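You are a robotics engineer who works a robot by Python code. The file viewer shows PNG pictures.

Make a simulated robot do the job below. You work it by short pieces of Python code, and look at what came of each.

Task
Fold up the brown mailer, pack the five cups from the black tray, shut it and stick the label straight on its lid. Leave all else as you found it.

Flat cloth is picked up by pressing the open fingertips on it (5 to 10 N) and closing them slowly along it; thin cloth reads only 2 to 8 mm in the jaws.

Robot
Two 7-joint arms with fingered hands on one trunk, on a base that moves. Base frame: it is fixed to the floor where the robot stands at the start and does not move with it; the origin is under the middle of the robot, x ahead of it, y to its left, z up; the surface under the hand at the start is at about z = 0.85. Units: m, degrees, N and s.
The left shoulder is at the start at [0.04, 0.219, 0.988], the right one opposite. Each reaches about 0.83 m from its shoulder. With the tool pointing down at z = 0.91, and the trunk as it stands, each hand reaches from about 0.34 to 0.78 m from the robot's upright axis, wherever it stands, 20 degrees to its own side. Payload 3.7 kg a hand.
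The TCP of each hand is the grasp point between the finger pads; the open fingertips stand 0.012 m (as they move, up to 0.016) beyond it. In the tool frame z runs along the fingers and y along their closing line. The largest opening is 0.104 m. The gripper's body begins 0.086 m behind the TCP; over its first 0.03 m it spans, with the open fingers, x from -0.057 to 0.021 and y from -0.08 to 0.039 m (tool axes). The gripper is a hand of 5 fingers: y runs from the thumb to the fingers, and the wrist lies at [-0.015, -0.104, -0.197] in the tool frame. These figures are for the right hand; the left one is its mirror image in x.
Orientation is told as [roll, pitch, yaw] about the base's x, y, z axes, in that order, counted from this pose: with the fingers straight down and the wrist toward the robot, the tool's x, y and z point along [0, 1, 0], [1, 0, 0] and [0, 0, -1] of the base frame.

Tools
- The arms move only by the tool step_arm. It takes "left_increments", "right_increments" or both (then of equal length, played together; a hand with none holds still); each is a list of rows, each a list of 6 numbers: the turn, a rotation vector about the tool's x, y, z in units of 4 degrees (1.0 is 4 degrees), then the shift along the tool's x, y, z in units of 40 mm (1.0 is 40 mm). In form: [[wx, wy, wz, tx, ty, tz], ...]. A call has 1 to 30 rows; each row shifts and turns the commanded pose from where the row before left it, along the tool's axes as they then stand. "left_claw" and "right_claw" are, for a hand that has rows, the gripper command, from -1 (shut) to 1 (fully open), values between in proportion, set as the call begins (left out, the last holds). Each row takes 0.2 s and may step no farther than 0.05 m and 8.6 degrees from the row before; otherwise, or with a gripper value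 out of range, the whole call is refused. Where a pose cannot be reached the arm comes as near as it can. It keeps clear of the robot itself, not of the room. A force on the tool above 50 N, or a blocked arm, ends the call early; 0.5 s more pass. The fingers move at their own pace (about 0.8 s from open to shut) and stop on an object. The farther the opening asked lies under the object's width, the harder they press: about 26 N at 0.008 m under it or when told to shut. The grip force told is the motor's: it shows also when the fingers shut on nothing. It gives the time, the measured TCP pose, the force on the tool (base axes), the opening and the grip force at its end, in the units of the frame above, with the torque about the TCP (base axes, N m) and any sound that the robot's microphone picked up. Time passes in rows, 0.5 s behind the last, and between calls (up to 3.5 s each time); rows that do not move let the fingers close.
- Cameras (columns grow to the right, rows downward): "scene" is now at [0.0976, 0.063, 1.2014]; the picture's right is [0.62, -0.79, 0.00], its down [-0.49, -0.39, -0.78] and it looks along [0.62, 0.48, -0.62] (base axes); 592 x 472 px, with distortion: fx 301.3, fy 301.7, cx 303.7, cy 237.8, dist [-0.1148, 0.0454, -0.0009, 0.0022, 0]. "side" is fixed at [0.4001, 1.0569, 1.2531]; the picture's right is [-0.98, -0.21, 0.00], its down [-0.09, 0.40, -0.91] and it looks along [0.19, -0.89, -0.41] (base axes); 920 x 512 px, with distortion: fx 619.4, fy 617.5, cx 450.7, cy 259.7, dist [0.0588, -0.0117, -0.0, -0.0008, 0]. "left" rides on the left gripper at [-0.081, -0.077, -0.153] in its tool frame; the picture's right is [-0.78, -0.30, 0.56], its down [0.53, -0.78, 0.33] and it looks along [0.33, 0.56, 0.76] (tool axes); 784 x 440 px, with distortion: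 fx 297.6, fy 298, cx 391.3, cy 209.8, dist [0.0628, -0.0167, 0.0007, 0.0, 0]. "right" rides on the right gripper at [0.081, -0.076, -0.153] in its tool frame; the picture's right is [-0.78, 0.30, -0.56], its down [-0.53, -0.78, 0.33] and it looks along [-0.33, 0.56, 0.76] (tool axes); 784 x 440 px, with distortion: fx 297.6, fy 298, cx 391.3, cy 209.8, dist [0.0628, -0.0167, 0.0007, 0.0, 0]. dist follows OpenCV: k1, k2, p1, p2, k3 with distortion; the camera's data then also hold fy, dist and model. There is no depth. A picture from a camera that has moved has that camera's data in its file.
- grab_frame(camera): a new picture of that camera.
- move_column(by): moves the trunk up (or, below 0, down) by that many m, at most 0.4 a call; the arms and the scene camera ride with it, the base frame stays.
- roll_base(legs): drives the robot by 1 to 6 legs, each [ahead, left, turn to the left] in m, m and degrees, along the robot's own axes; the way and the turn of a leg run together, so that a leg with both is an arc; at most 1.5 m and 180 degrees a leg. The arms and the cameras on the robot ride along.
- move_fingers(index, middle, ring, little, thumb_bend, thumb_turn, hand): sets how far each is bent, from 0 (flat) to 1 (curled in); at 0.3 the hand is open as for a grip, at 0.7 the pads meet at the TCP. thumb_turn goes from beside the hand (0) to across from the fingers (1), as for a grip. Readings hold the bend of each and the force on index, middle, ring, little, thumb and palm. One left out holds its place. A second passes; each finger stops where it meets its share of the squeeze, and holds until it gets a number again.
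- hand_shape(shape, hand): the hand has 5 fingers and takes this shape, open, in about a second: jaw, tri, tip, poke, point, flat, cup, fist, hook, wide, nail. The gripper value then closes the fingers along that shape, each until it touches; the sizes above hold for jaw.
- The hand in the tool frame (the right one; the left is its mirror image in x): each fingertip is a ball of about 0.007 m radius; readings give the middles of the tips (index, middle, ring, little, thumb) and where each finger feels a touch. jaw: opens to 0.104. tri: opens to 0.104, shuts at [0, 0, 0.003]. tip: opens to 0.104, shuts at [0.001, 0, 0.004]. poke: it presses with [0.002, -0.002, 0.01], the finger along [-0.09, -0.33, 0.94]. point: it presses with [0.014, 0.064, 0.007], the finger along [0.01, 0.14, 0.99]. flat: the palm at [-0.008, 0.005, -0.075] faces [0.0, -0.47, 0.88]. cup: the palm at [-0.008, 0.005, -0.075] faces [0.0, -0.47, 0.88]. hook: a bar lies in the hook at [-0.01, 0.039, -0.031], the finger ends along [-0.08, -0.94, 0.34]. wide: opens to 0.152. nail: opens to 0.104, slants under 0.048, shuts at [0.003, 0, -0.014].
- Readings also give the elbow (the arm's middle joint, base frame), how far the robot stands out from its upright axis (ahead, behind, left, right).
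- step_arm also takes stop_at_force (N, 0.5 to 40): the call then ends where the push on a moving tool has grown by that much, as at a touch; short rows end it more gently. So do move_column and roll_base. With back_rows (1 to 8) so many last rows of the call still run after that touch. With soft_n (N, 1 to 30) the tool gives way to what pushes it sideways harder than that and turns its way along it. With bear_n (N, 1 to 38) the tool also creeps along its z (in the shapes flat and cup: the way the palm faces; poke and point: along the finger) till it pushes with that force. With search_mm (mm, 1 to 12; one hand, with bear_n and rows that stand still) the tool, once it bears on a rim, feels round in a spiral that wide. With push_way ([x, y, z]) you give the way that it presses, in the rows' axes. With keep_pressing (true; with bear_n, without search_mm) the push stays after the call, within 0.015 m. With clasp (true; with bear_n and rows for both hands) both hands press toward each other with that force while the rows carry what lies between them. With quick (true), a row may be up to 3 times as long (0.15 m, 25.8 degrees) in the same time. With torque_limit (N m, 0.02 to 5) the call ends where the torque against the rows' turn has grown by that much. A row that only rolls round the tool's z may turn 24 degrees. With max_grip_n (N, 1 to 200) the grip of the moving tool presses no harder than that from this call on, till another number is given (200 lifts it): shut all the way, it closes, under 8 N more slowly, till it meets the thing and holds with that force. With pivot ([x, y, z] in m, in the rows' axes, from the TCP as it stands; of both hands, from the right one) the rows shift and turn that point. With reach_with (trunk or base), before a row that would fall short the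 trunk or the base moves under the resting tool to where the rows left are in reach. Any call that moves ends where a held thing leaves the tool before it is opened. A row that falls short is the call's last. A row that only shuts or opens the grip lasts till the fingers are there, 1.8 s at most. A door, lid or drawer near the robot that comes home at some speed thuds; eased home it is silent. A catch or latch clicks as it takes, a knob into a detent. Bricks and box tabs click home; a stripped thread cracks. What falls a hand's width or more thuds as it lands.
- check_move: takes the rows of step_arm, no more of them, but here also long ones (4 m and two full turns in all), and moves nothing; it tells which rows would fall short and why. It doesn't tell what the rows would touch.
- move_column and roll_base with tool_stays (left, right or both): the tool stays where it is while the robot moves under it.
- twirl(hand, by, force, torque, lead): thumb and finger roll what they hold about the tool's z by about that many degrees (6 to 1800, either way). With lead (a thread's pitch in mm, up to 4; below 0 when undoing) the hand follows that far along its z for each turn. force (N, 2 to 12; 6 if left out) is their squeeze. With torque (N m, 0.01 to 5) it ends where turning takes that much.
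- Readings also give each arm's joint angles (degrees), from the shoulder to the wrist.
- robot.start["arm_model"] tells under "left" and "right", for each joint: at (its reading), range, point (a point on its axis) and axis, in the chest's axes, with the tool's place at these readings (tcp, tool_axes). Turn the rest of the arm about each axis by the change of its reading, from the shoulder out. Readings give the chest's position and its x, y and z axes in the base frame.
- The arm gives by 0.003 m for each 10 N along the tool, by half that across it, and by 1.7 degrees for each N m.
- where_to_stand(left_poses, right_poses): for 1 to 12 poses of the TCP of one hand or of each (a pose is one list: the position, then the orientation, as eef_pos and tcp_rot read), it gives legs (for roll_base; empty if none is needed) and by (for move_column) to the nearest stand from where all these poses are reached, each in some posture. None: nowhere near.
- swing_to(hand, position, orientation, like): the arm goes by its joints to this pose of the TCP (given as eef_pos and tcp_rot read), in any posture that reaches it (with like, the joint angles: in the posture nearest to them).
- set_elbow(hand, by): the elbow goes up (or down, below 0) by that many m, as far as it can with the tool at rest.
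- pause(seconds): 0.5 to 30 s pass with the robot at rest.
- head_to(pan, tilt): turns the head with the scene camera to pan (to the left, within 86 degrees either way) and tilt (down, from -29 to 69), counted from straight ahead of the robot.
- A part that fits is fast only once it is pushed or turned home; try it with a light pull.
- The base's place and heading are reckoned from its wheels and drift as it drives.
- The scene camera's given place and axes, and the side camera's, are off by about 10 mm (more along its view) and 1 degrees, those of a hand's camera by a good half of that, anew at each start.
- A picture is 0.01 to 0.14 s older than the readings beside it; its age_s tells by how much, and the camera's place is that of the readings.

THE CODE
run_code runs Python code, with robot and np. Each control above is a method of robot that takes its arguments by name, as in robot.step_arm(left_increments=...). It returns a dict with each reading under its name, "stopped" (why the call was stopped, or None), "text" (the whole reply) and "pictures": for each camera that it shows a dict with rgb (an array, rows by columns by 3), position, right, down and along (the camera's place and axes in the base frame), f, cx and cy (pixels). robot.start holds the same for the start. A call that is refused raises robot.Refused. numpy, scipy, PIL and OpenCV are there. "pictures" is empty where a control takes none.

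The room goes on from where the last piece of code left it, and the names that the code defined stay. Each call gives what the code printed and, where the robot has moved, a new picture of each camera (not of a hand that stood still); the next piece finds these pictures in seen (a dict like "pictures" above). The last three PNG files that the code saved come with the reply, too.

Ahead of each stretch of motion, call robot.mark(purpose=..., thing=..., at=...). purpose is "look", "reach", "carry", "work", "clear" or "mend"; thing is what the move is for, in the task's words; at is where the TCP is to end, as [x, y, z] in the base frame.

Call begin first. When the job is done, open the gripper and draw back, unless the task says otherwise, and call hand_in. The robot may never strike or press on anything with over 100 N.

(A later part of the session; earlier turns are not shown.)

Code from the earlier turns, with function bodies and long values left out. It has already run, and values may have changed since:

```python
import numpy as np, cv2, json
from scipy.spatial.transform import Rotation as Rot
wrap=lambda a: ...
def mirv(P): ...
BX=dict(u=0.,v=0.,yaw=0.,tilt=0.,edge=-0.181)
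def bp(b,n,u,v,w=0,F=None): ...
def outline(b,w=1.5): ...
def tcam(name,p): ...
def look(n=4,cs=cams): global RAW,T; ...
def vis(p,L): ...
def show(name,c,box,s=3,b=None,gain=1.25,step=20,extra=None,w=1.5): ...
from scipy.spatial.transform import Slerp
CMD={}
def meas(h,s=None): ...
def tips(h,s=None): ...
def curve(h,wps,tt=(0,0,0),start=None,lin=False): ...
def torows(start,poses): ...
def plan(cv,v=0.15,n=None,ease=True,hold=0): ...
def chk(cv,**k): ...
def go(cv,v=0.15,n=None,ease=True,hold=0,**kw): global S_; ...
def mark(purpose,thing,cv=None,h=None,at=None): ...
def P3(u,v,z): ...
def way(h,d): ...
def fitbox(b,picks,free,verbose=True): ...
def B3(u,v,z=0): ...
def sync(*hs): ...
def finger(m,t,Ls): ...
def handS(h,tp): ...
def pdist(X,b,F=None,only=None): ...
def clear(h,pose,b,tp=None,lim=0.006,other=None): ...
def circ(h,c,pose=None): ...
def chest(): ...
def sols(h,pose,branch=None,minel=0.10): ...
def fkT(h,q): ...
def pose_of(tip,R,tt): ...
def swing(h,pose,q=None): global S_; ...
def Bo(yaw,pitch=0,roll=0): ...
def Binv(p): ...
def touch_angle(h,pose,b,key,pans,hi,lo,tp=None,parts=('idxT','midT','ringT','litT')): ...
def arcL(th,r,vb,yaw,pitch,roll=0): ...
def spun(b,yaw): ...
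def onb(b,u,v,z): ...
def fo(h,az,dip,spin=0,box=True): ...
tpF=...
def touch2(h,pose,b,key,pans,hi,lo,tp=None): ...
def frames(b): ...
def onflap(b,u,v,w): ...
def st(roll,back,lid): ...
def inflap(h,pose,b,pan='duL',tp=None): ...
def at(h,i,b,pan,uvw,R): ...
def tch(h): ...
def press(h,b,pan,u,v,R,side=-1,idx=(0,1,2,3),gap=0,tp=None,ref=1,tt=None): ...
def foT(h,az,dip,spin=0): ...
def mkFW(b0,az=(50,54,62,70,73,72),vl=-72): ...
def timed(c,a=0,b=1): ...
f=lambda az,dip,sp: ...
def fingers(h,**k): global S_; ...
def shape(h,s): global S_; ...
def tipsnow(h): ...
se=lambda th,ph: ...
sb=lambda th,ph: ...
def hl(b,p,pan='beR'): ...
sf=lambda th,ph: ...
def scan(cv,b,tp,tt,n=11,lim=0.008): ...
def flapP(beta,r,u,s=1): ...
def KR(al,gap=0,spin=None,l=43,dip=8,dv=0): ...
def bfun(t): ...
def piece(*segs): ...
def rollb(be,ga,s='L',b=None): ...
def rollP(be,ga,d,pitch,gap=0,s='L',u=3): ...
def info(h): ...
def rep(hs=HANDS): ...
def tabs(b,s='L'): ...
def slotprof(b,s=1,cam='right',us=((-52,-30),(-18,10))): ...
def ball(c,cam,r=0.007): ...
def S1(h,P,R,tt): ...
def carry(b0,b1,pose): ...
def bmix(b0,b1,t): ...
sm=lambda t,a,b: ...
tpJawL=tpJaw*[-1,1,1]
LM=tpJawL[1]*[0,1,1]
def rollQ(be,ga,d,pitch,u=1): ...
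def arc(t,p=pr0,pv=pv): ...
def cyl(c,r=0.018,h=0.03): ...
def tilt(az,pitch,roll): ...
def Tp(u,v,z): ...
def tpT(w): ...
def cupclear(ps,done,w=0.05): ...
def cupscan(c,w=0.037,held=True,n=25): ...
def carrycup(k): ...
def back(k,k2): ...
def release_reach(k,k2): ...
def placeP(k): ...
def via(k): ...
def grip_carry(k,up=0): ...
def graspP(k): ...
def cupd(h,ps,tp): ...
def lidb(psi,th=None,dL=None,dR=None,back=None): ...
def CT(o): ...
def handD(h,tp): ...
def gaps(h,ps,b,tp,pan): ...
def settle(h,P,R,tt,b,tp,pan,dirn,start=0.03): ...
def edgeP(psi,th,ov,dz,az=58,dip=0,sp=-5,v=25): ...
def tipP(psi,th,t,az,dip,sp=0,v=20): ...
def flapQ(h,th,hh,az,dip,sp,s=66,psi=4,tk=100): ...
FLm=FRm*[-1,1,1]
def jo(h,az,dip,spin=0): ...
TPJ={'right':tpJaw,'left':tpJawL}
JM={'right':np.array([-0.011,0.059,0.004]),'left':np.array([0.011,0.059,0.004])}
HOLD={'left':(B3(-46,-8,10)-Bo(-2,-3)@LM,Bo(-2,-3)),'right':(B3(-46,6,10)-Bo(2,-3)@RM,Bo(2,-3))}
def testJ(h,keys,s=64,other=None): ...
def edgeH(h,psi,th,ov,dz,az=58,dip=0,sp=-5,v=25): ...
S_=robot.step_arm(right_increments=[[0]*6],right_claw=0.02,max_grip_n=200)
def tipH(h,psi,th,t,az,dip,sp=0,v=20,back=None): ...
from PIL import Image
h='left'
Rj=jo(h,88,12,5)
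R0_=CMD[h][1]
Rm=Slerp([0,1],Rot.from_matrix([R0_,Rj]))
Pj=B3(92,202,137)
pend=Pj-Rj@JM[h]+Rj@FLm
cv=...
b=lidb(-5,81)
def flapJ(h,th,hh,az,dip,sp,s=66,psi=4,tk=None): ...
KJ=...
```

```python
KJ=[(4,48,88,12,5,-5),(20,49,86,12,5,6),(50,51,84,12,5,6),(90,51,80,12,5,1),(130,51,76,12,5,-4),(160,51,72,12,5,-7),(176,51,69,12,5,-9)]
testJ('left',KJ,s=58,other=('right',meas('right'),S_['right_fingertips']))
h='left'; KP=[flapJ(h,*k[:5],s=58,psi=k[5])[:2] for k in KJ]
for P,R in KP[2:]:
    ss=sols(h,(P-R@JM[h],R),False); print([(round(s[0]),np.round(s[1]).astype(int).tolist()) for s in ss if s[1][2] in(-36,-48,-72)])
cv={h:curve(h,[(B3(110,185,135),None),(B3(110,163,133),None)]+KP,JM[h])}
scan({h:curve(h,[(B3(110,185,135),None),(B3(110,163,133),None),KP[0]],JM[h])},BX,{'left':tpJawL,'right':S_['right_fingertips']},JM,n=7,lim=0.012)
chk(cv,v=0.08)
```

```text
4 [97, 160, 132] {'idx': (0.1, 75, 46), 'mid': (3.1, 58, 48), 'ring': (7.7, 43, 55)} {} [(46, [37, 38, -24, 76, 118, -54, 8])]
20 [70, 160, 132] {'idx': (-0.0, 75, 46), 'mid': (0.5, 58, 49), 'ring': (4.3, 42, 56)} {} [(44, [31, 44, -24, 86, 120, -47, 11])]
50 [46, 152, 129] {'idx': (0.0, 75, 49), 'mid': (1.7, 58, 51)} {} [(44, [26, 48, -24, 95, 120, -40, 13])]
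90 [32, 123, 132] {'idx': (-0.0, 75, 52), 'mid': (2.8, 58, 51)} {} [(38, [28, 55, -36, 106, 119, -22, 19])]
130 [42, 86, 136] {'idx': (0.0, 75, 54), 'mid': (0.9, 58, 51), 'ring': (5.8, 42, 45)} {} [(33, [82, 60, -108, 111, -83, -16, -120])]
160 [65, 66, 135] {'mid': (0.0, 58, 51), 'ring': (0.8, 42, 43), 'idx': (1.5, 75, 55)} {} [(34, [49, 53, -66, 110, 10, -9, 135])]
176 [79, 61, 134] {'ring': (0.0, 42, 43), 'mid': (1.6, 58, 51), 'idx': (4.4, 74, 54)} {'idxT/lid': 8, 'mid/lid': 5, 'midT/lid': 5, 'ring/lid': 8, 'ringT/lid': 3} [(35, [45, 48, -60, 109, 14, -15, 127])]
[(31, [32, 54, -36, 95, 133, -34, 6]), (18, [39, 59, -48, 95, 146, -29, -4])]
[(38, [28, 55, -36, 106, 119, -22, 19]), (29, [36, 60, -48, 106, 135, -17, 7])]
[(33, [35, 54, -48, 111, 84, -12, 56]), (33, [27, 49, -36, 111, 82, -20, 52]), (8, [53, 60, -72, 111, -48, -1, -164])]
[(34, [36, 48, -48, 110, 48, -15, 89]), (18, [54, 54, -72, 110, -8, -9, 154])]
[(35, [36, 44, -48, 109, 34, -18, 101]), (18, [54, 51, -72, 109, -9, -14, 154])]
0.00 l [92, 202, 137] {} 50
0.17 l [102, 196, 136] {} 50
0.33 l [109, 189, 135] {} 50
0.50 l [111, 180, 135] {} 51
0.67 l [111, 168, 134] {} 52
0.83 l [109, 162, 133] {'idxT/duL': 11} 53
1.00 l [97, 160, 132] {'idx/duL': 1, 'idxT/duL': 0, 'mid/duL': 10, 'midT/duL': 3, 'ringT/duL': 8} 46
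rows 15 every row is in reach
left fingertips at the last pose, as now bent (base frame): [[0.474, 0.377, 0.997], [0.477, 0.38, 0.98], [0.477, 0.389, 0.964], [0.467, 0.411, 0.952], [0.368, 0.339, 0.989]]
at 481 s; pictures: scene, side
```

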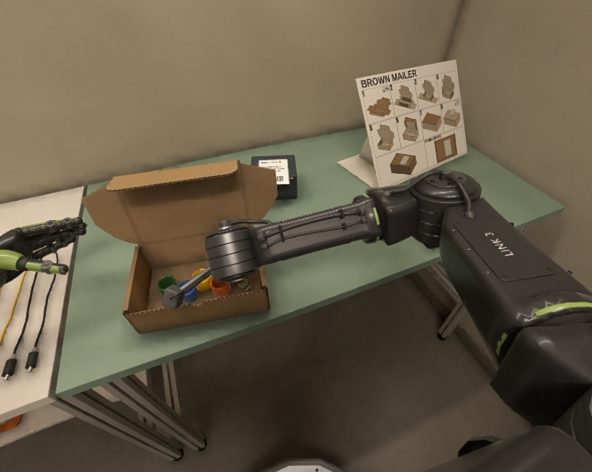

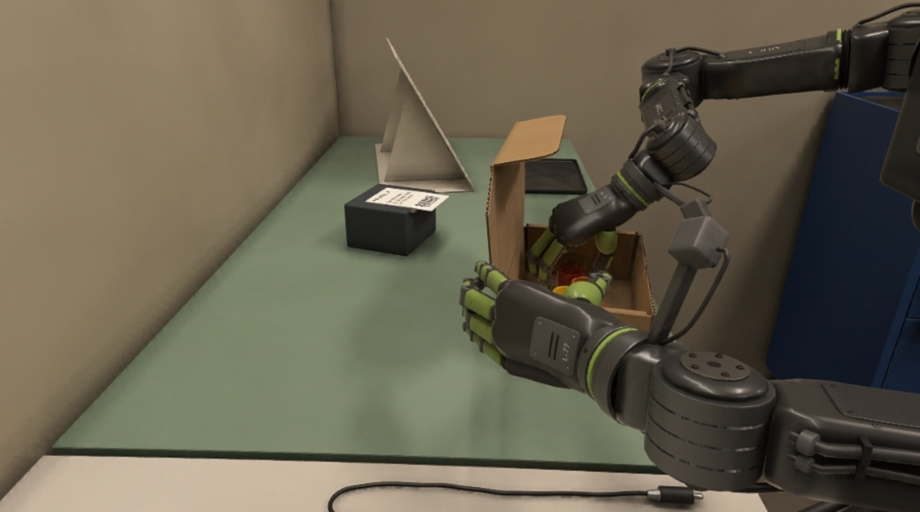

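```python
cv={h:curve(h,[(B3(108,185,135),None),(B3(108,164,133),None)]+KP[:4],JM[h])}
mark('work','left dust flap of the brown mailer',cv,'left')
go(cv,v=0.07); info('left')
look(4); b=lidb(1,84,90); show('b.png','scene',(20,130,320,350),3.5,b=b,step=20); show('c.png','left',(300,0,784,440),2.2,b=b,step=50)
```

```text
t 483.8 stopped: None {}
  left tcp [-77.3 107.2 135.3] err [-0.6  0.7 -3. ] 0.6deg F [-0.4  1.7 -1.3] ff [2.1, 0.0, 0.1, 0.0, 0.1, 0.1] open 0.0962 q [37, 60, -50, 106, 135, -16, 8] elb z 0.17
  right tcp [-65.9 -82.8  18.5] err [ 0.3  1.8 12.7] 0.8deg F [-3.2 -1.8 22.3] ff [0.0, 0.0, 0.0, 0.1, 22.5, 0.0] open 0.0536 q [79, 26, -95, 106, 35, -83, 69] elb z 0.24
[[-0.0056, 0.0592, 0.0023], [0.011, 0.061, 0.0041], [0.0277, 0.0606, 0.0007], [0.0426, 0.0562, -0.019], [0.0005, -0.06, 0.0006]] [0.3, 0.3, 0.3, 0.31, 0.34, 0.97] grip 0.0
[[30.0, 122.0, 145.0], [33.0, 124.0, 128.0], [33.0, 131.0, 113.0], [26.0, 152.0, 102.0], [-87.0, 106.0, 130.0]] [[-0.0064, 0.0577, 0.0082], None, None, None, None] {}
at 486 s; pictures: scene, left, side, b.png, c.png
```

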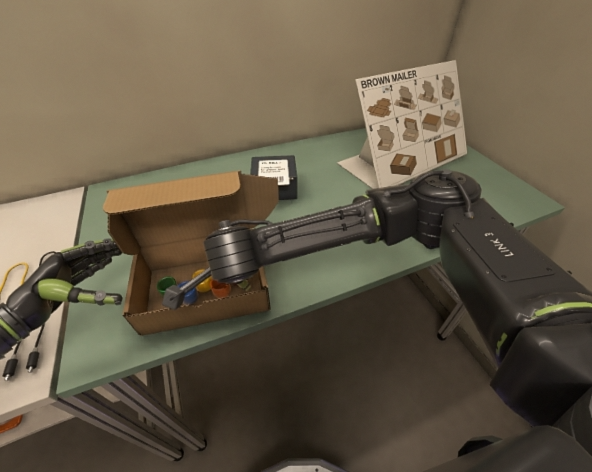

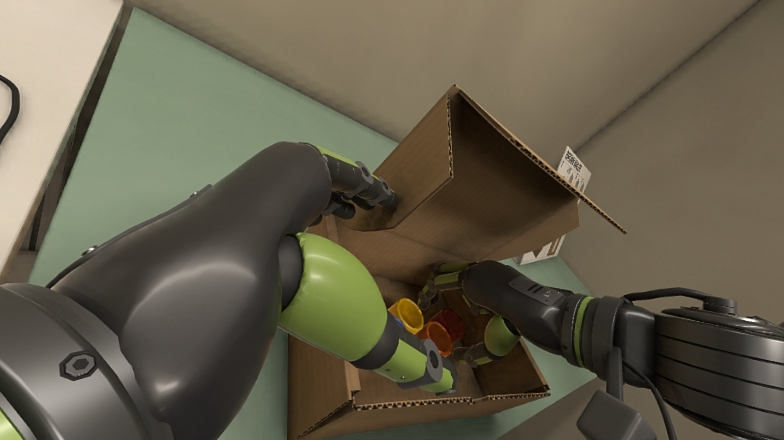

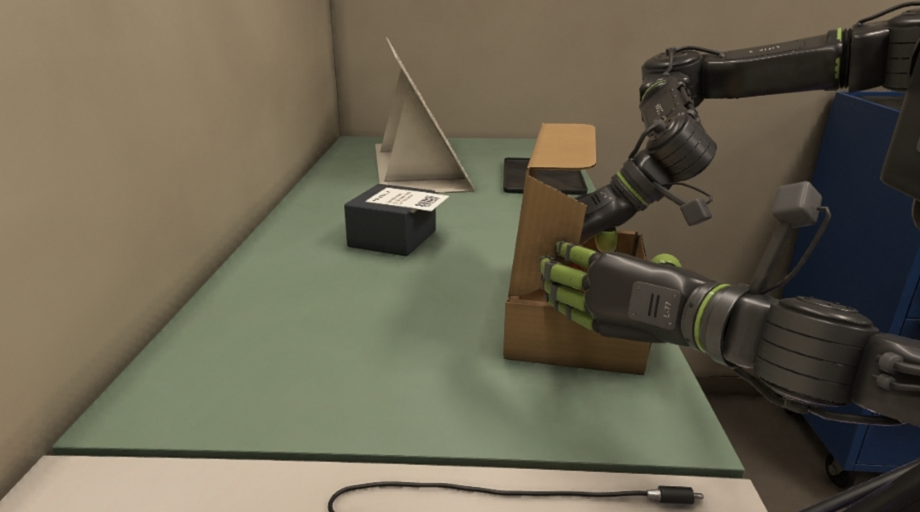

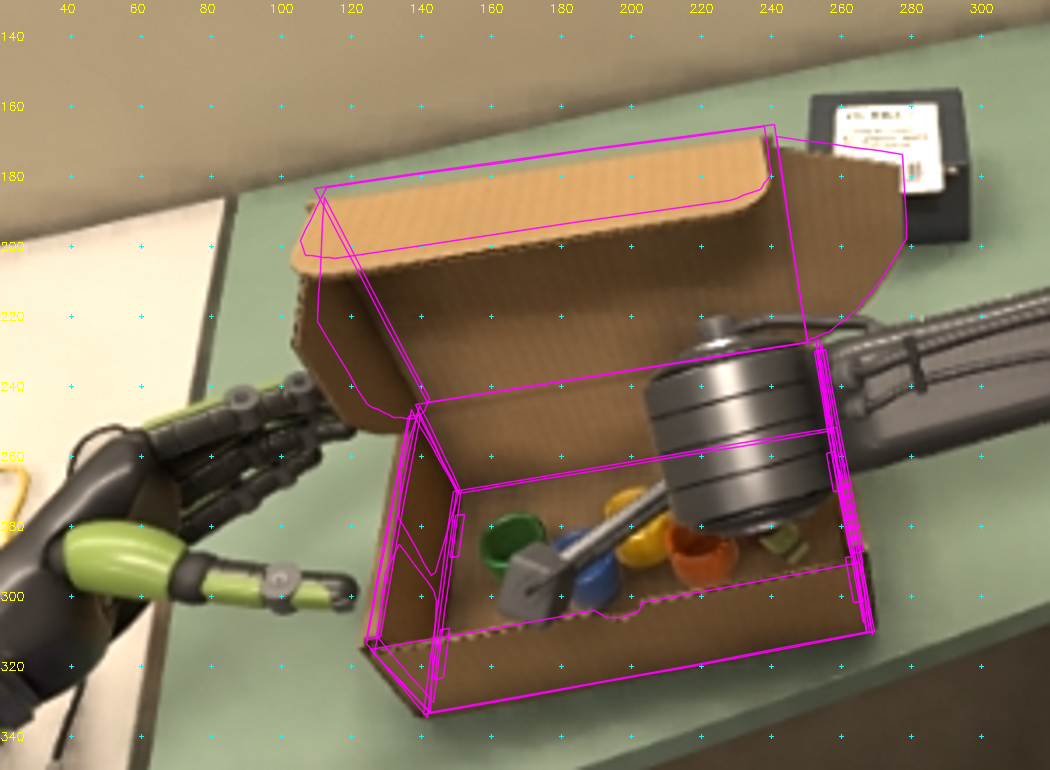

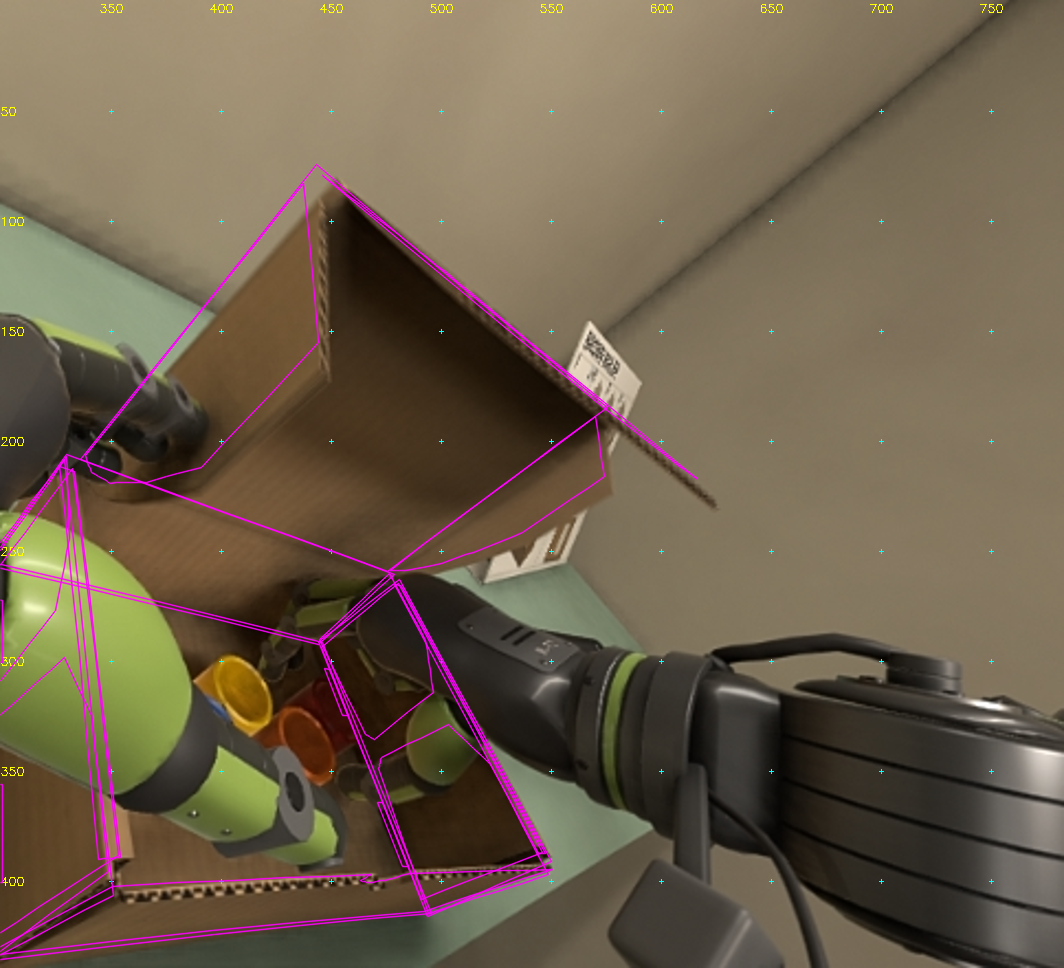

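```python
KP2=[flapJ(h,*k[:5],s=60,psi=k[5])[:2] for k in [(128,52,76,12,5,-1),(160,52,72,12,5,-5),(177,52,69,12,5,-8)]]
cv={h:curve(h,KP2,JM[h])}
mark('work','left dust flap of the brown mailer',cv,'left')
go(cv,v=0.06,hold=1); info('left')
look(4); b=lidb(-8,84,177); show('b.png','scene',(60,130,320,350),4,b=b,step=20); show('c.png','left',(250,0,700,400),2.4,b=b,step=50); show('a.png','side',(440,100,680,380),3.5,b=b,step=20)
```

```text
t 487.9 stopped: None {}
  left tcp [-42.2  23.3 138.3] err [-3.  -2.  -4.2] 0.6deg F [-1.2  0.8  0.8] ff [0.0, 0.6, 1.5, 0.0, 0.0, 0.0] open 0.097 q [73, 52, -97, 110, 143, 21, 12] elb z 0.24
  right tcp [-67.4 -83.2  18. ] err [-1.1  1.4 12.2] 0.7deg F [-3.3 -1.4 21.4] ff [0.0, 0.0, 0.0, 0.0, 21.3, 0.0] open 0.0529 q [79, 26, -95, 106, 35, -83, 69] elb z 0.24
[[-0.0063, 0.0537, 0.0039], [0.0103, 0.0587, 0.0036], [0.0267, 0.0585, 0.0003], [0.0426, 0.0562, -0.019], [0.0005, -0.06, 0.0006]] [0.32, 0.3, 0.3, 0.31, 0.34, 0.97] grip 0.3
[[71.0, 52.0, 148.0], [76.0, 57.0, 132.0], [74.0, 64.0, 117.0], [65.0, 85.0, 105.0], [-36.0, 17.0, 133.0]] [None, [0.0146, 0.0665, 0.0054], [0.0304, 0.0651, 0.0029], None, None] {}
at 490 s; pictures: scene, left, side, b.png, c.png, a.png
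```

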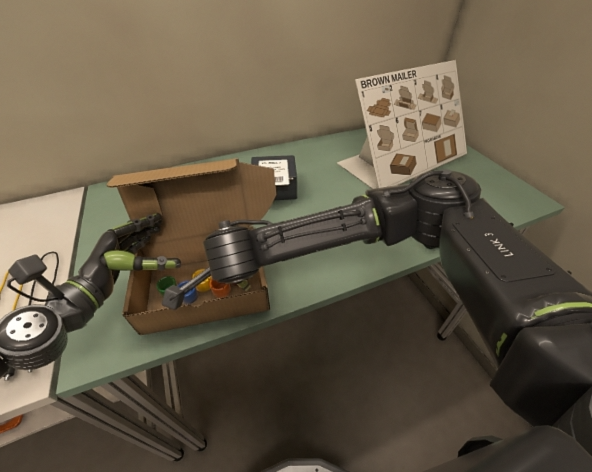

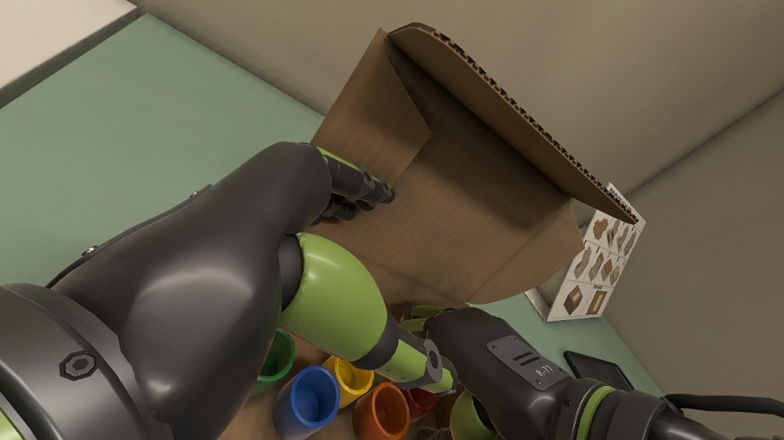

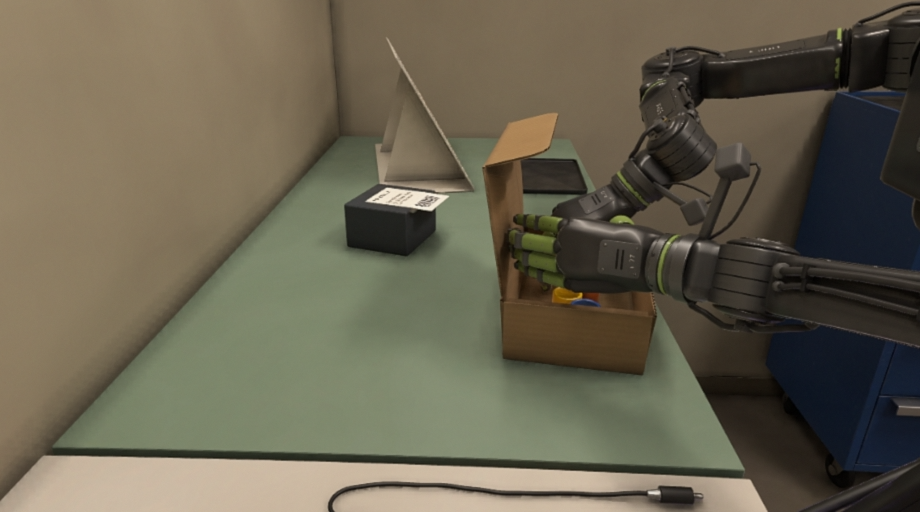

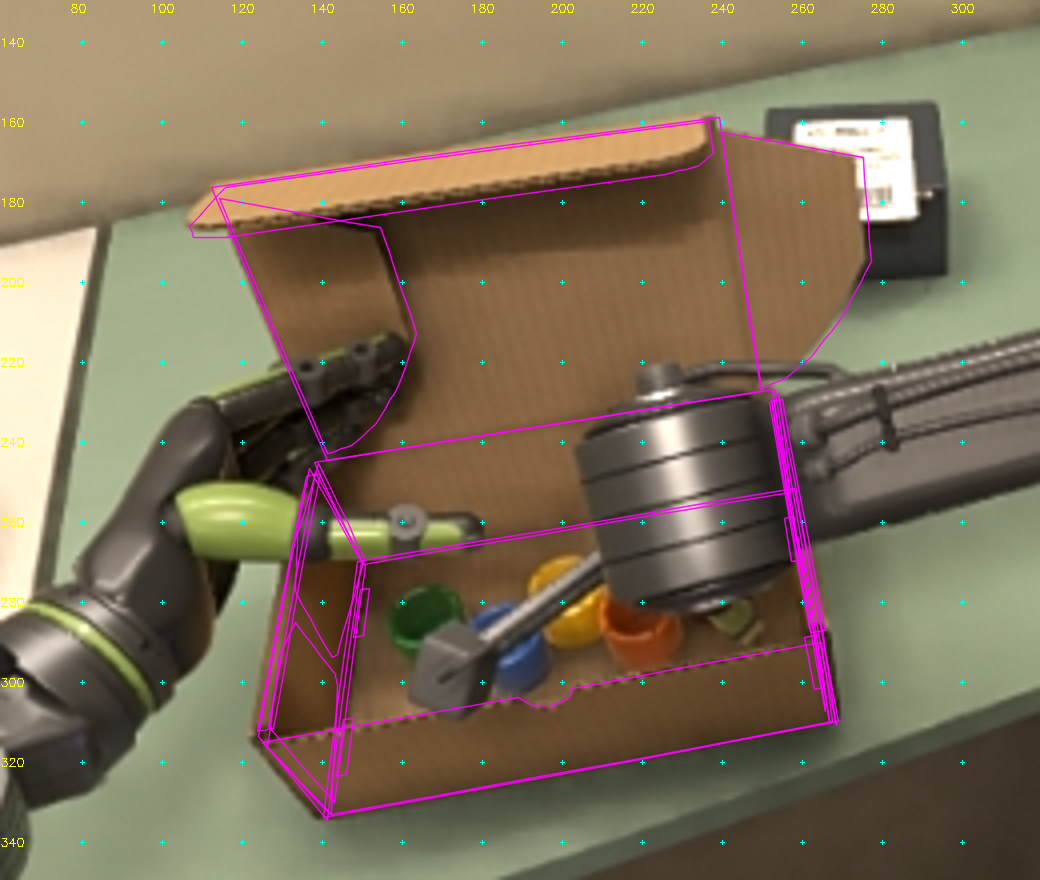

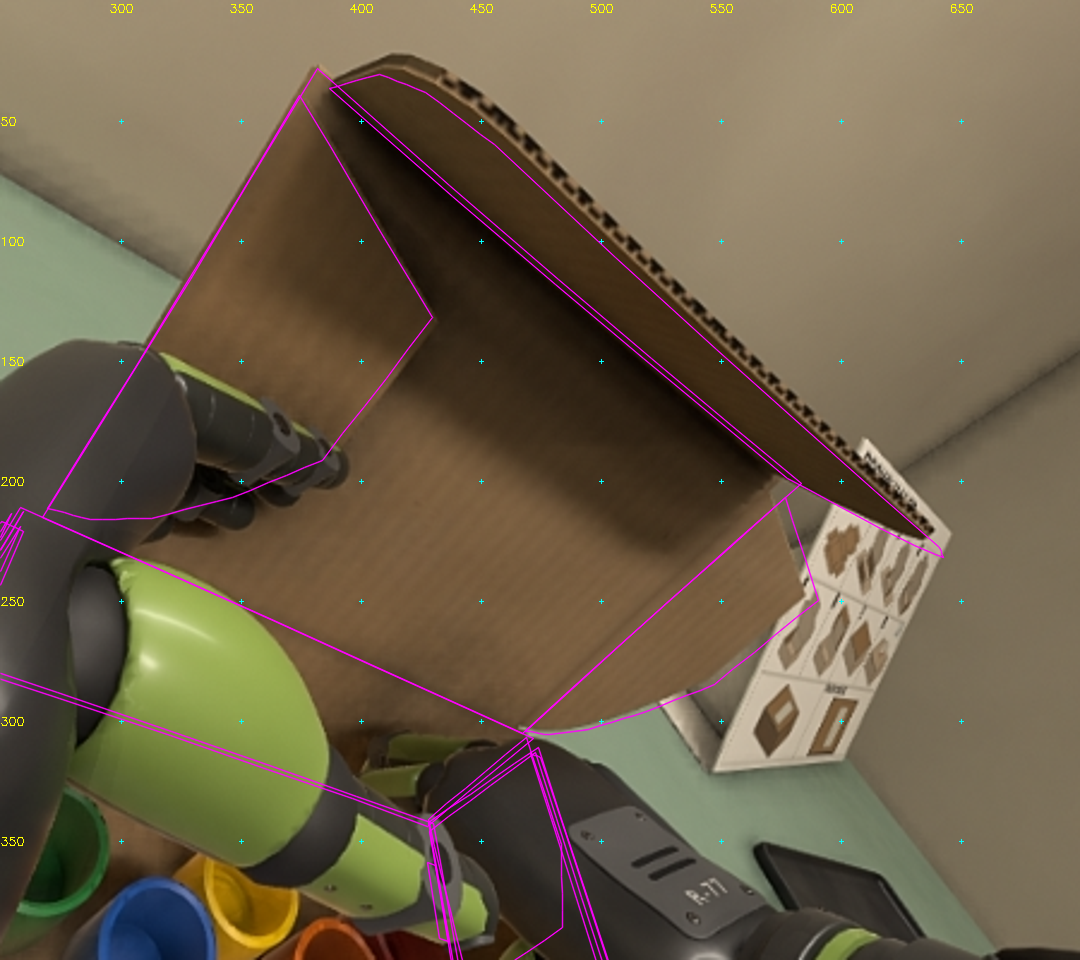

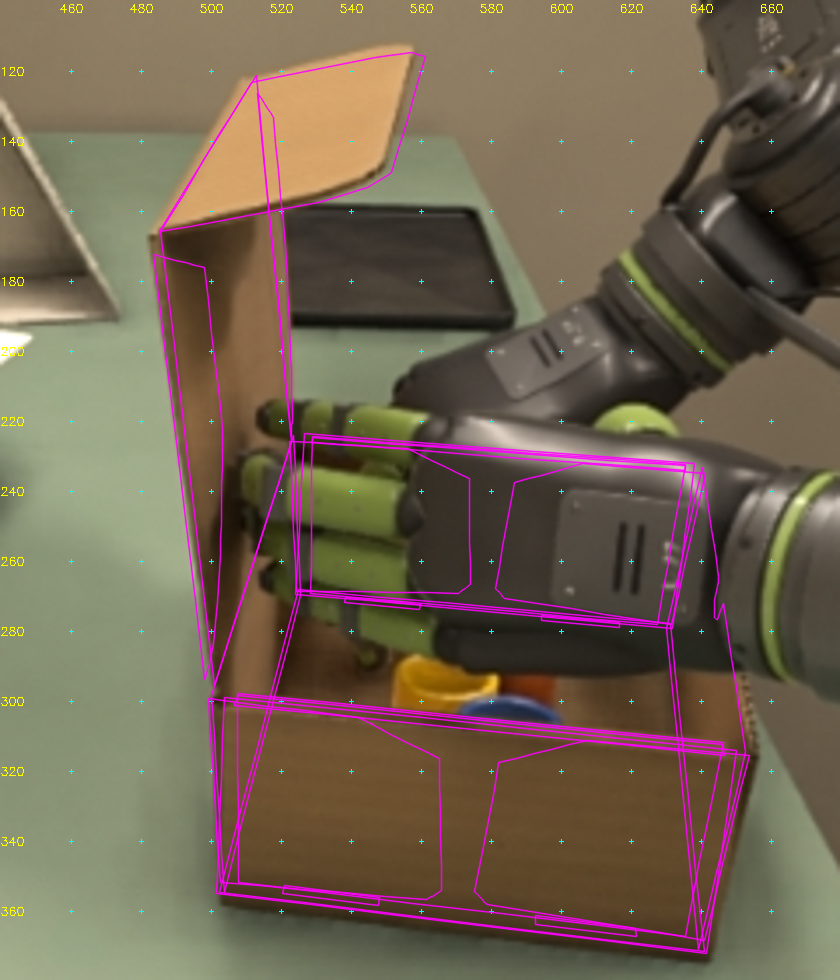

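```python
tpO=np.array(tpT(0.104)); print(tpO)
BX['tuck']=82; BX['duL']=95
TPJ['right']=tpO; JM['right']=np.array([-0.008,0.059,0.004])
def fam(h,P,R,tt,q3s=(-36,-60,-84,-108)):
    ss=sols(h,(P-R@tt,R),None); return [(round(s[0]),np.round(s[1]).astype(int).tolist()) for q in q3s for s in ss if s[1][2]==q and s[1][5]<0]
for dip,sp in((12,5),(12,18),(25,18)):
    print('dip',dip,'spin',sp)
    for k in [(-3,48,88,-5),(50,51,84,6),(90,51,80,4),(128,52,76,-1),(177,52,69,-8)]:
        P,R,b=flapJ('right',k[0],k[1],k[2],dip,sp,s=60,psi=k[3]); ps=(P-R@JM['right'],R)
        print(' ',k[0],fam('right',P,R,JM['right']),{a:c for a,c in clear('right',ps,b,tpO,lim=0.012,other=('left',HOLD['left'],tpJawL)).items() if not a.endswith('duR')})
P,R=HOLD['left']; print('left hold',fam('left',P,R,np.zeros(3)))
```

```text
[[ 0.008   0.059   0.004 ]
 [-0.009   0.059   0.004 ]
 [-0.0249 -0.0078 -0.0505]
 [-0.0369 -0.0085 -0.0562]
 [ 0.     -0.06    0.003 ]]
dip 12 spin 5
  -3 [(37, [26, 56, -36, 107, 93, -13, 46]), (2, [43, 64, -60, 107, 162, -2, -15]), (37, [62, 66, -84, 107, -98, -9, -110]), (37, [81, 66, -108, 107, -90, -17, -113])] {}
  50 [(21, [17, 62, -36, 123, 14, -12, 124]), (9, [57, 71, -84, 123, -49, -19, -163]), (21, [77, 71, -108, 123, -57, -25, -151])] {}
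  90 [(15, [15, 54, -36, 129, 2, -25, 129]), (11, [34, 63, -60, 129, -22, -27, 161]), (4, [75, 65, -108, 129, -41, -37, -168])] {}
  128 [(15, [35, 52, -60, 129, -16, -39, 151]), (2, [56, 56, -84, 129, -25, -43, 170])] {}
  177 [(24, [39, 40, -60, 120, -16, -48, 146]), (5, [59, 45, -84, 120, -21, -53, 167])] {'idx/lid': 11, 'idxT/lid': 5, 'mid/lid': 2, 'midT/lid': 2}
dip 12 spin 18
  -3 [(16, [24, 53, -36, 101, 148, -14, -23]), (15, [40, 61, -60, 101, -149, -14, -78]), (43, [58, 64, -84, 101, -120, -20, -100]), (39, [77, 63, -108, 101, -106, -29, -109])] {}
  50 [(27, [14, 60, -36, 117, -98, -4, -138]), (27, [32, 67, -60, 117, -88, -15, -142]), (27, [52, 70, -84, 117, -85, -24, -141]), (27, [72, 69, -108, 117, -82, -31, -139])] {}
  90 [(20, [11, 53, -36, 124, -27, -12, 144]), (4, [50, 65, -84, 124, -61, -31, -168]), (11, [70, 64, -108, 124, -63, -39, -161])] {}
  128 [(14, [31, 52, -60, 124, -38, -30, 158])] {}
  177 [(23, [35, 41, -60, 116, -33, -38, 149]), (4, [54, 45, -84, 116, -38, -48, 168])] {'idxT/lid': 9, 'mid/lid': 3, 'midT/lid': 3}
dip 25 spin 18
  -3 [(39, [29, 56, -36, 105, 95, -19, 26]), (39, [46, 63, -60, 105, 120, -7, 10]), (26, [65, 66, -84, 105, -138, -5, -86]), (39, [84, 65, -108, 105, -104, -12, -115])] {}
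  50 [(22, [20, 64, -36, 122, 38, -13, 85]), (22, [39, 70, -60, 122, -12, -10, 141]), (3, [80, 72, -108, 122, -54, -18, -169])] {}
  90 [(15, [17, 57, -36, 129, 13, -25, 104]), (15, [36, 65, -60, 129, -11, -24, 136]), (15, [57, 68, -84, 129, -26, -27, 157]), (0, [78, 67, -108, 129, -35, -32, 172])] {}
  128 [(15, [38, 55, -60, 129, -7, -37, 128]), (15, [58, 58, -84, 129, -18, -40, 148]), (7, [79, 57, -108, 129, -25, -45, 165])] {}
  177 [(23, [41, 42, -60, 121, -8, -47, 125]), (23, [61, 46, -84, 121, -14, -50, 146]), (7, [81, 45, -108, 121, -18, -55, 165])] {'idxT/lid': 7, 'mid/lid': 3, 'midT/lid': 3}
left hold [(22, [67, 28, -84, 122, 37, -90, 79]), (22, [91, 26, -108, 122, 46, -75, 95])]
at 490 s; pictures: none, as the robot has not moved
```

```python
h='left'
KB=[flapJ(h,*k[:5],s=60,psi=k[5])[:2] for k in [(155,49,71,13,5,-6),(125,49,74,15,5,-5),(100,49,76,17,5,-5),(80,50,77,19,5,-5)]]
cv={h:curve(h,KB,JM[h])}
mark('clear','left dust flap of the brown mailer',cv,'left')
go(cv,v=0.055); info('left')
look(4); b=lidb(-5,82,95); show('b.png','scene',(60,130,320,350),4,b=b,step=20); show('c.png','left',(250,0,700,400),2.4,b=b,step=50)
```

```text
t 492.3 stopped: None {}
  left tcp [-67.6 111.1 143.8] err [-3.1 -0.4 -1.6] 0.5deg F [ 0.2  0.8 -0.2] ff [0.1, 0.1, 0.0, 0.0, 0.0, 0.1] open 0.0975 q [62, 66, -77, 108, 134, -7, 15] elb z 0.23
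  right tcp [-66.9 -82.8  18. ] err [-0.7  1.7 12.2] 0.7deg F [-2.6 -1.5 21.2] ff [0.0, 0.1, 0.0, 0.1, 21.4, 0.0] open 0.0531 q [79, 26, -95, 106, 35, -83, 69] elb z 0.24
[[-0.0055, 0.0548, 0.0037], [0.0103, 0.0587, 0.0036], [0.0281, 0.0602, 0.0005], [0.0426, 0.0562, -0.019], [0.0005, -0.06, 0.0006]] [0.32, 0.3, 0.3, 0.31, 0.34, 0.97] grip 0.0
[[35.0, 126.0, 152.0], [39.0, 133.0, 137.0], [40.0, 142.0, 122.0], [32.0, 164.0, 114.0], [-78.0, 109.0, 139.0]] None {}
at 494 s; pictures: scene, left, side, b.png, c.png
```

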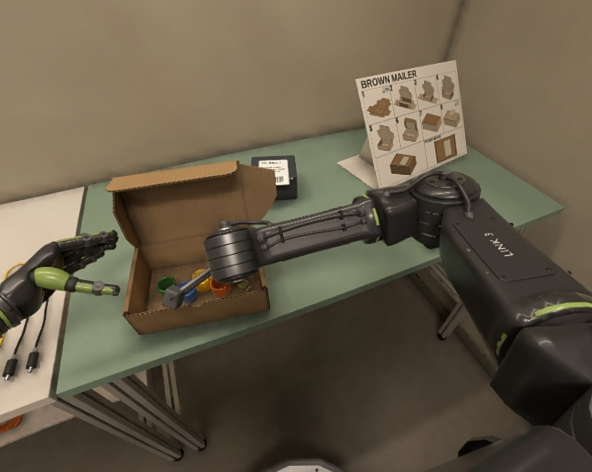

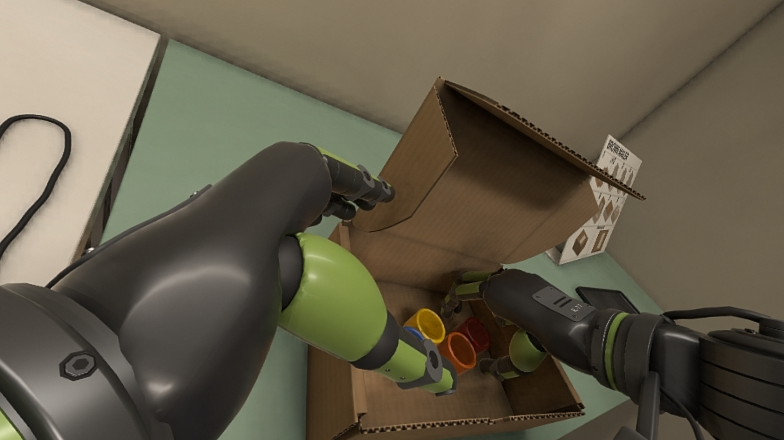

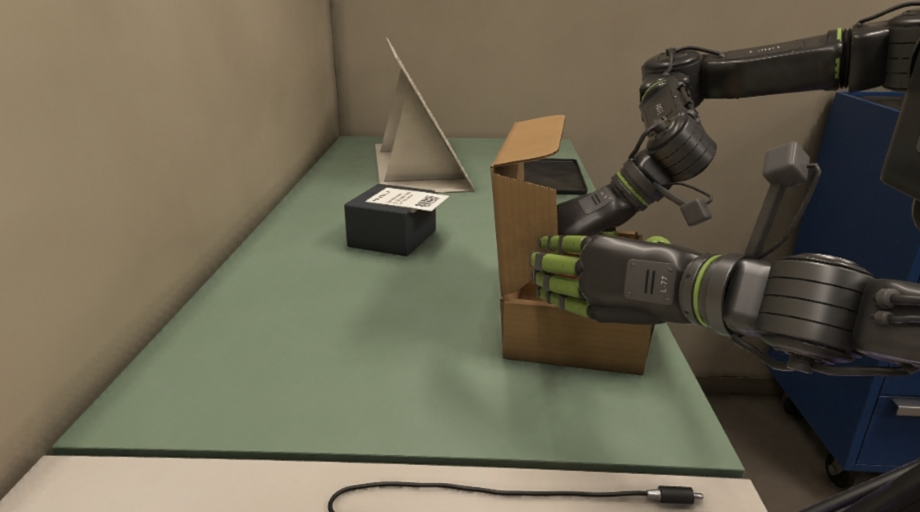

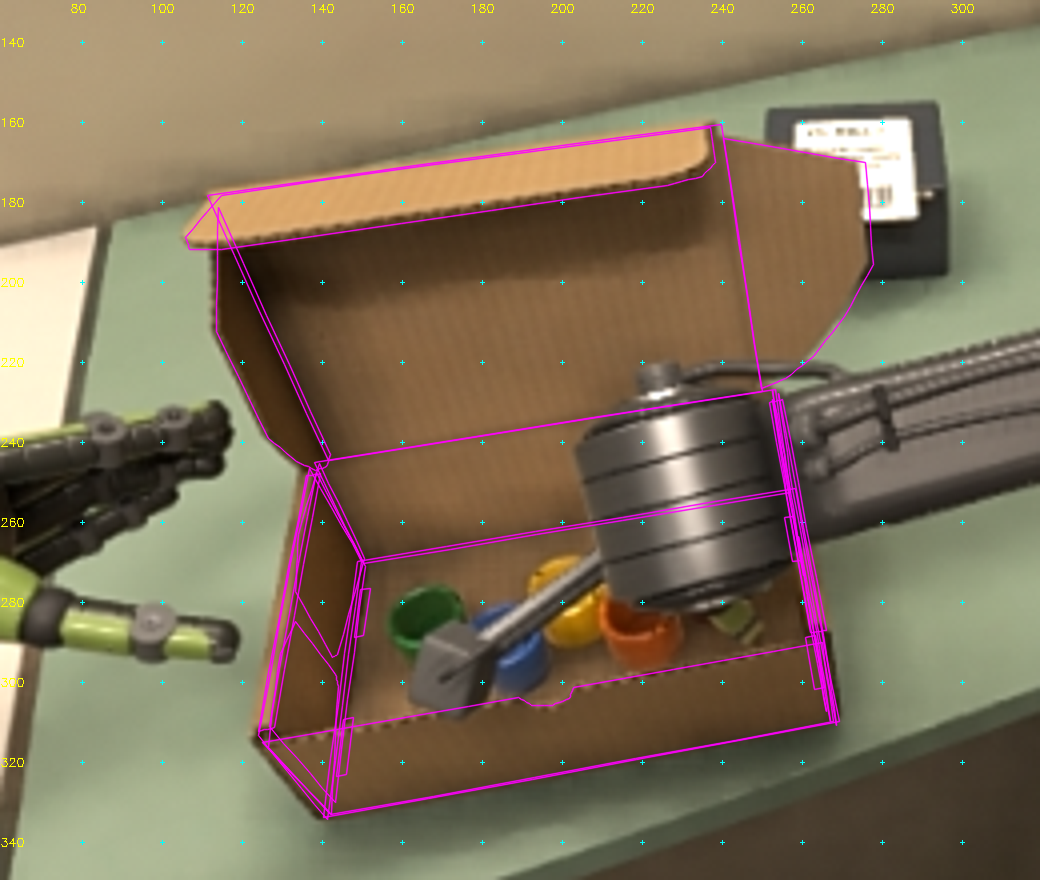

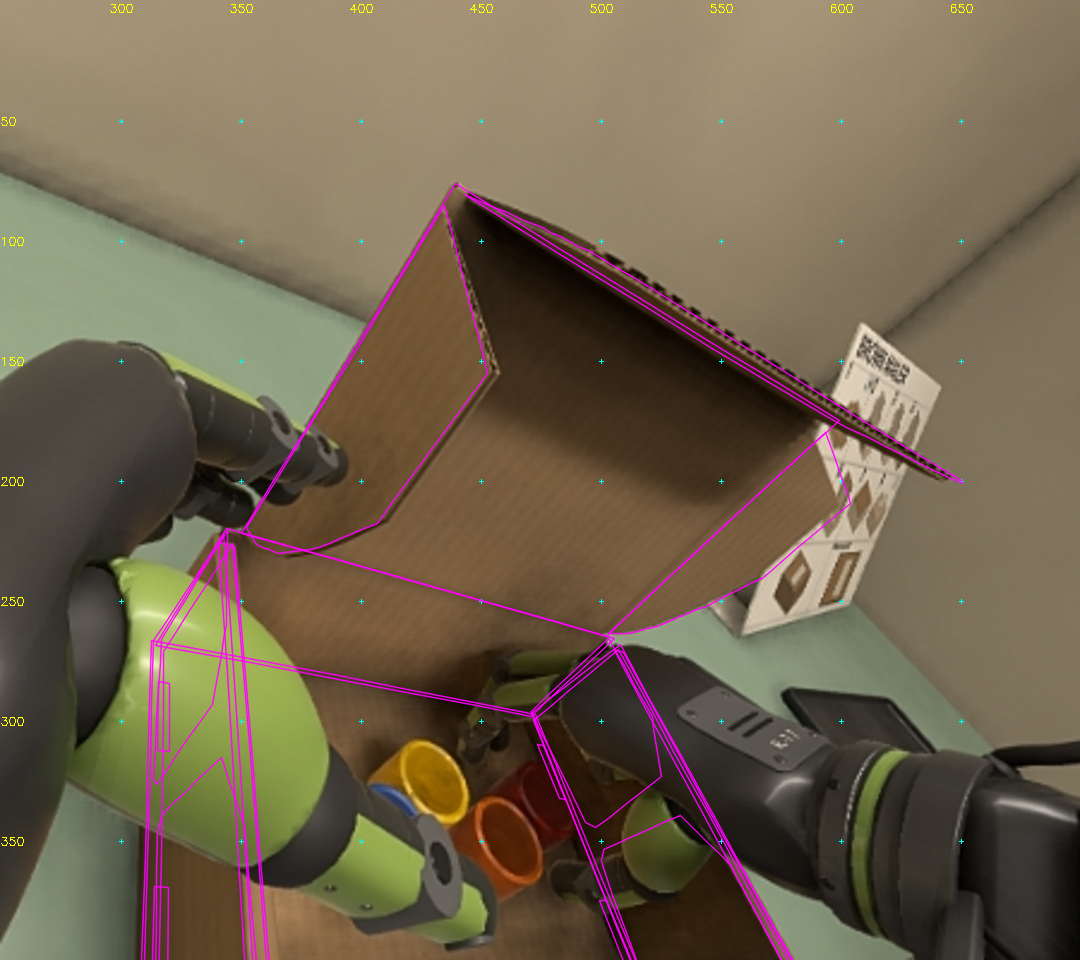

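```python
BX.update(duL=96,tuck=81.5,lid=-0.4,duR=-5)
pR,RR=CMD['right']; Rj=jo('right',88,28,15); sl=Slerp([0,1],Rot.from_matrix([RR,Rj])); Rs=lambda t:sl(t).as_matrix()
cR1=curve('right',[(B3(12,-72,55),None),(B3(4,-80,100),Rs(0.06)),(B3(0,-125,122),Rs(0.3))])
pL,RL=CMD['left']; Rh=Bo(-2,-3); sl2=Slerp([0,1],Rot.from_matrix([RL,Rh])); Rl=lambda t:sl2(t).as_matrix()
cL1=curve('left',[(B3(0,132,138),Rl(0.15)),(B3(-35,95,128),Rl(0.45))],LM)
cv1={'right':cR1,'left':timed(cL1,0.15,1)}
tps={'left':tpJawL,'right':np.array(S_['right_fingertips'])}
scan(cv1,BX,tps,{'left':LM,'right':np.zeros(3)},n=9,lim=0.010); chk(cv1,v=0.13)
e1R=cR1[0](1); e1L=cL1[0](1)
JR=JM['right']
cR2=curve('right',[(B3(60,-195,140),Rs(0.7)),(B3(105,-192,136),Rj),(B3(114,-166,134),Rj)],JR,start=e1R)
cL2=curve('left',[(B3(-46,25,115),Rl(0.85)),(B3(-46,-8,85),Rh),(B3(-46,-8,25),Rh),(B3(-46,-8,1),Rh)],LM,start=e1L)
cv2={'right':cR2,'left':cL2}
scan(cv2,BX,{'left':tpJawL,'right':tpO},{'left':LM,'right':JR},n=13,lim=0.010)
print([cupd('left',cL2[0](t),tpJawL) for t in(0.7,0.8,0.9,1)])
```

```text
0.00 r [13, -72, 6] {'idx/base': 6, 'idxT/base': -8, 'mid/base': 9, 'midT/base': -4, 'thb/base': 8, 'thbT/base': -9, 'mid/back': 9, 'idx/table': 9, 'idxT/table': -6, 'midT/table': -1, 'thbT/table': -7} 38 l [42, 130, 149] {} 36
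0.12 r [13, -72, 27] {} 37 l [42, 130, 149] {} 36
0.25 r [12, -72, 47] {} 36 l [37, 131, 148] {} 35
0.38 r [11, -73, 69] {} 34 l [18, 133, 143] {} 31
0.50 r [6, -77, 91] {} 32 l [-2, 132, 137] {} 27
0.62 r [3, -82, 104] {} 29 l [-18, 125, 133] {} 22
0.75 r [1, -92, 113] {} 26 l [-30, 113, 130] {} 18
0.88 r [0, -107, 119] {} 23 l [-34, 101, 128] {} 16
1.00 r [0, -125, 122] {} 21 l [-35, 95, 128] {} 15
rows 9 every row is in reach
left fingertips at the last pose, as now bent (base frame): [[0.358, 0.409, 0.978], [0.361, 0.423, 0.968], [0.361, 0.439, 0.96], [0.357, 0.462, 0.966], [0.242, 0.409, 0.971]]
right fingertips at the last pose, as now bent (base frame): [[0.426, 0.215, 0.974], [0.431, 0.199, 0.972], [0.392, 0.161, 1.022], [0.395, 0.149, 1.026], [0.365, 0.184, 0.963]]
0.00 r [58, -112, 126] {} 21 l [-35, 95, 128] {} 15
0.08 r [57, -133, 130] {} 19 l [-38, 84, 128] {} 14
0.17 r [57, -152, 133] {} 18 l [-41, 72, 126] {} 13
0.25 r [57, -168, 136] {} 19 l [-43, 59, 124] {} 12
0.33 r [58, -181, 138] {} 19 l [-44, 46, 121] {} 13
0.42 r [59, -191, 140] {} 20 l [-46, 33, 117] {} 14
0.50 r [60, -195, 140] {} 21 l [-46, 18, 112] {} 15
0.58 r [64, -196, 140] {} 23 l [-46, -1, 98] {} 18
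0.67 r [74, -196, 139] {} 26 l [-46, -8, 82] {} 20
0.75 r [86, -194, 138] {'idxT/duR': 9} 30 l [-46, -8, 63] {} 20
0.83 r [99, -193, 137] {'idxT/duR': 1} 34 l [-46, -8, 42] {} 21
0.92 r [108, -188, 135] {'idxT/duR': 1} 37 l [-46, -8, 21] {} 21
1.00 r [114, -166, 134] {'idx/duR': 3, 'idxT/duR': 3} 37 l [-46, -8, 1] {'idx/base': 9, 'idxT/base': -8, 'mid/base': 7, 'midT/base': -9, 'ringT/base': -5, 'idx/front': 2, 'palm/front': 1, 'ring/front': 8, 'lit/front': 2, 'idxT/table': -6, 'midT/table': -6, 'ringT/table': -3} 23
[40, 19, 7, 5]
at 496 s; pictures: scene, side
```

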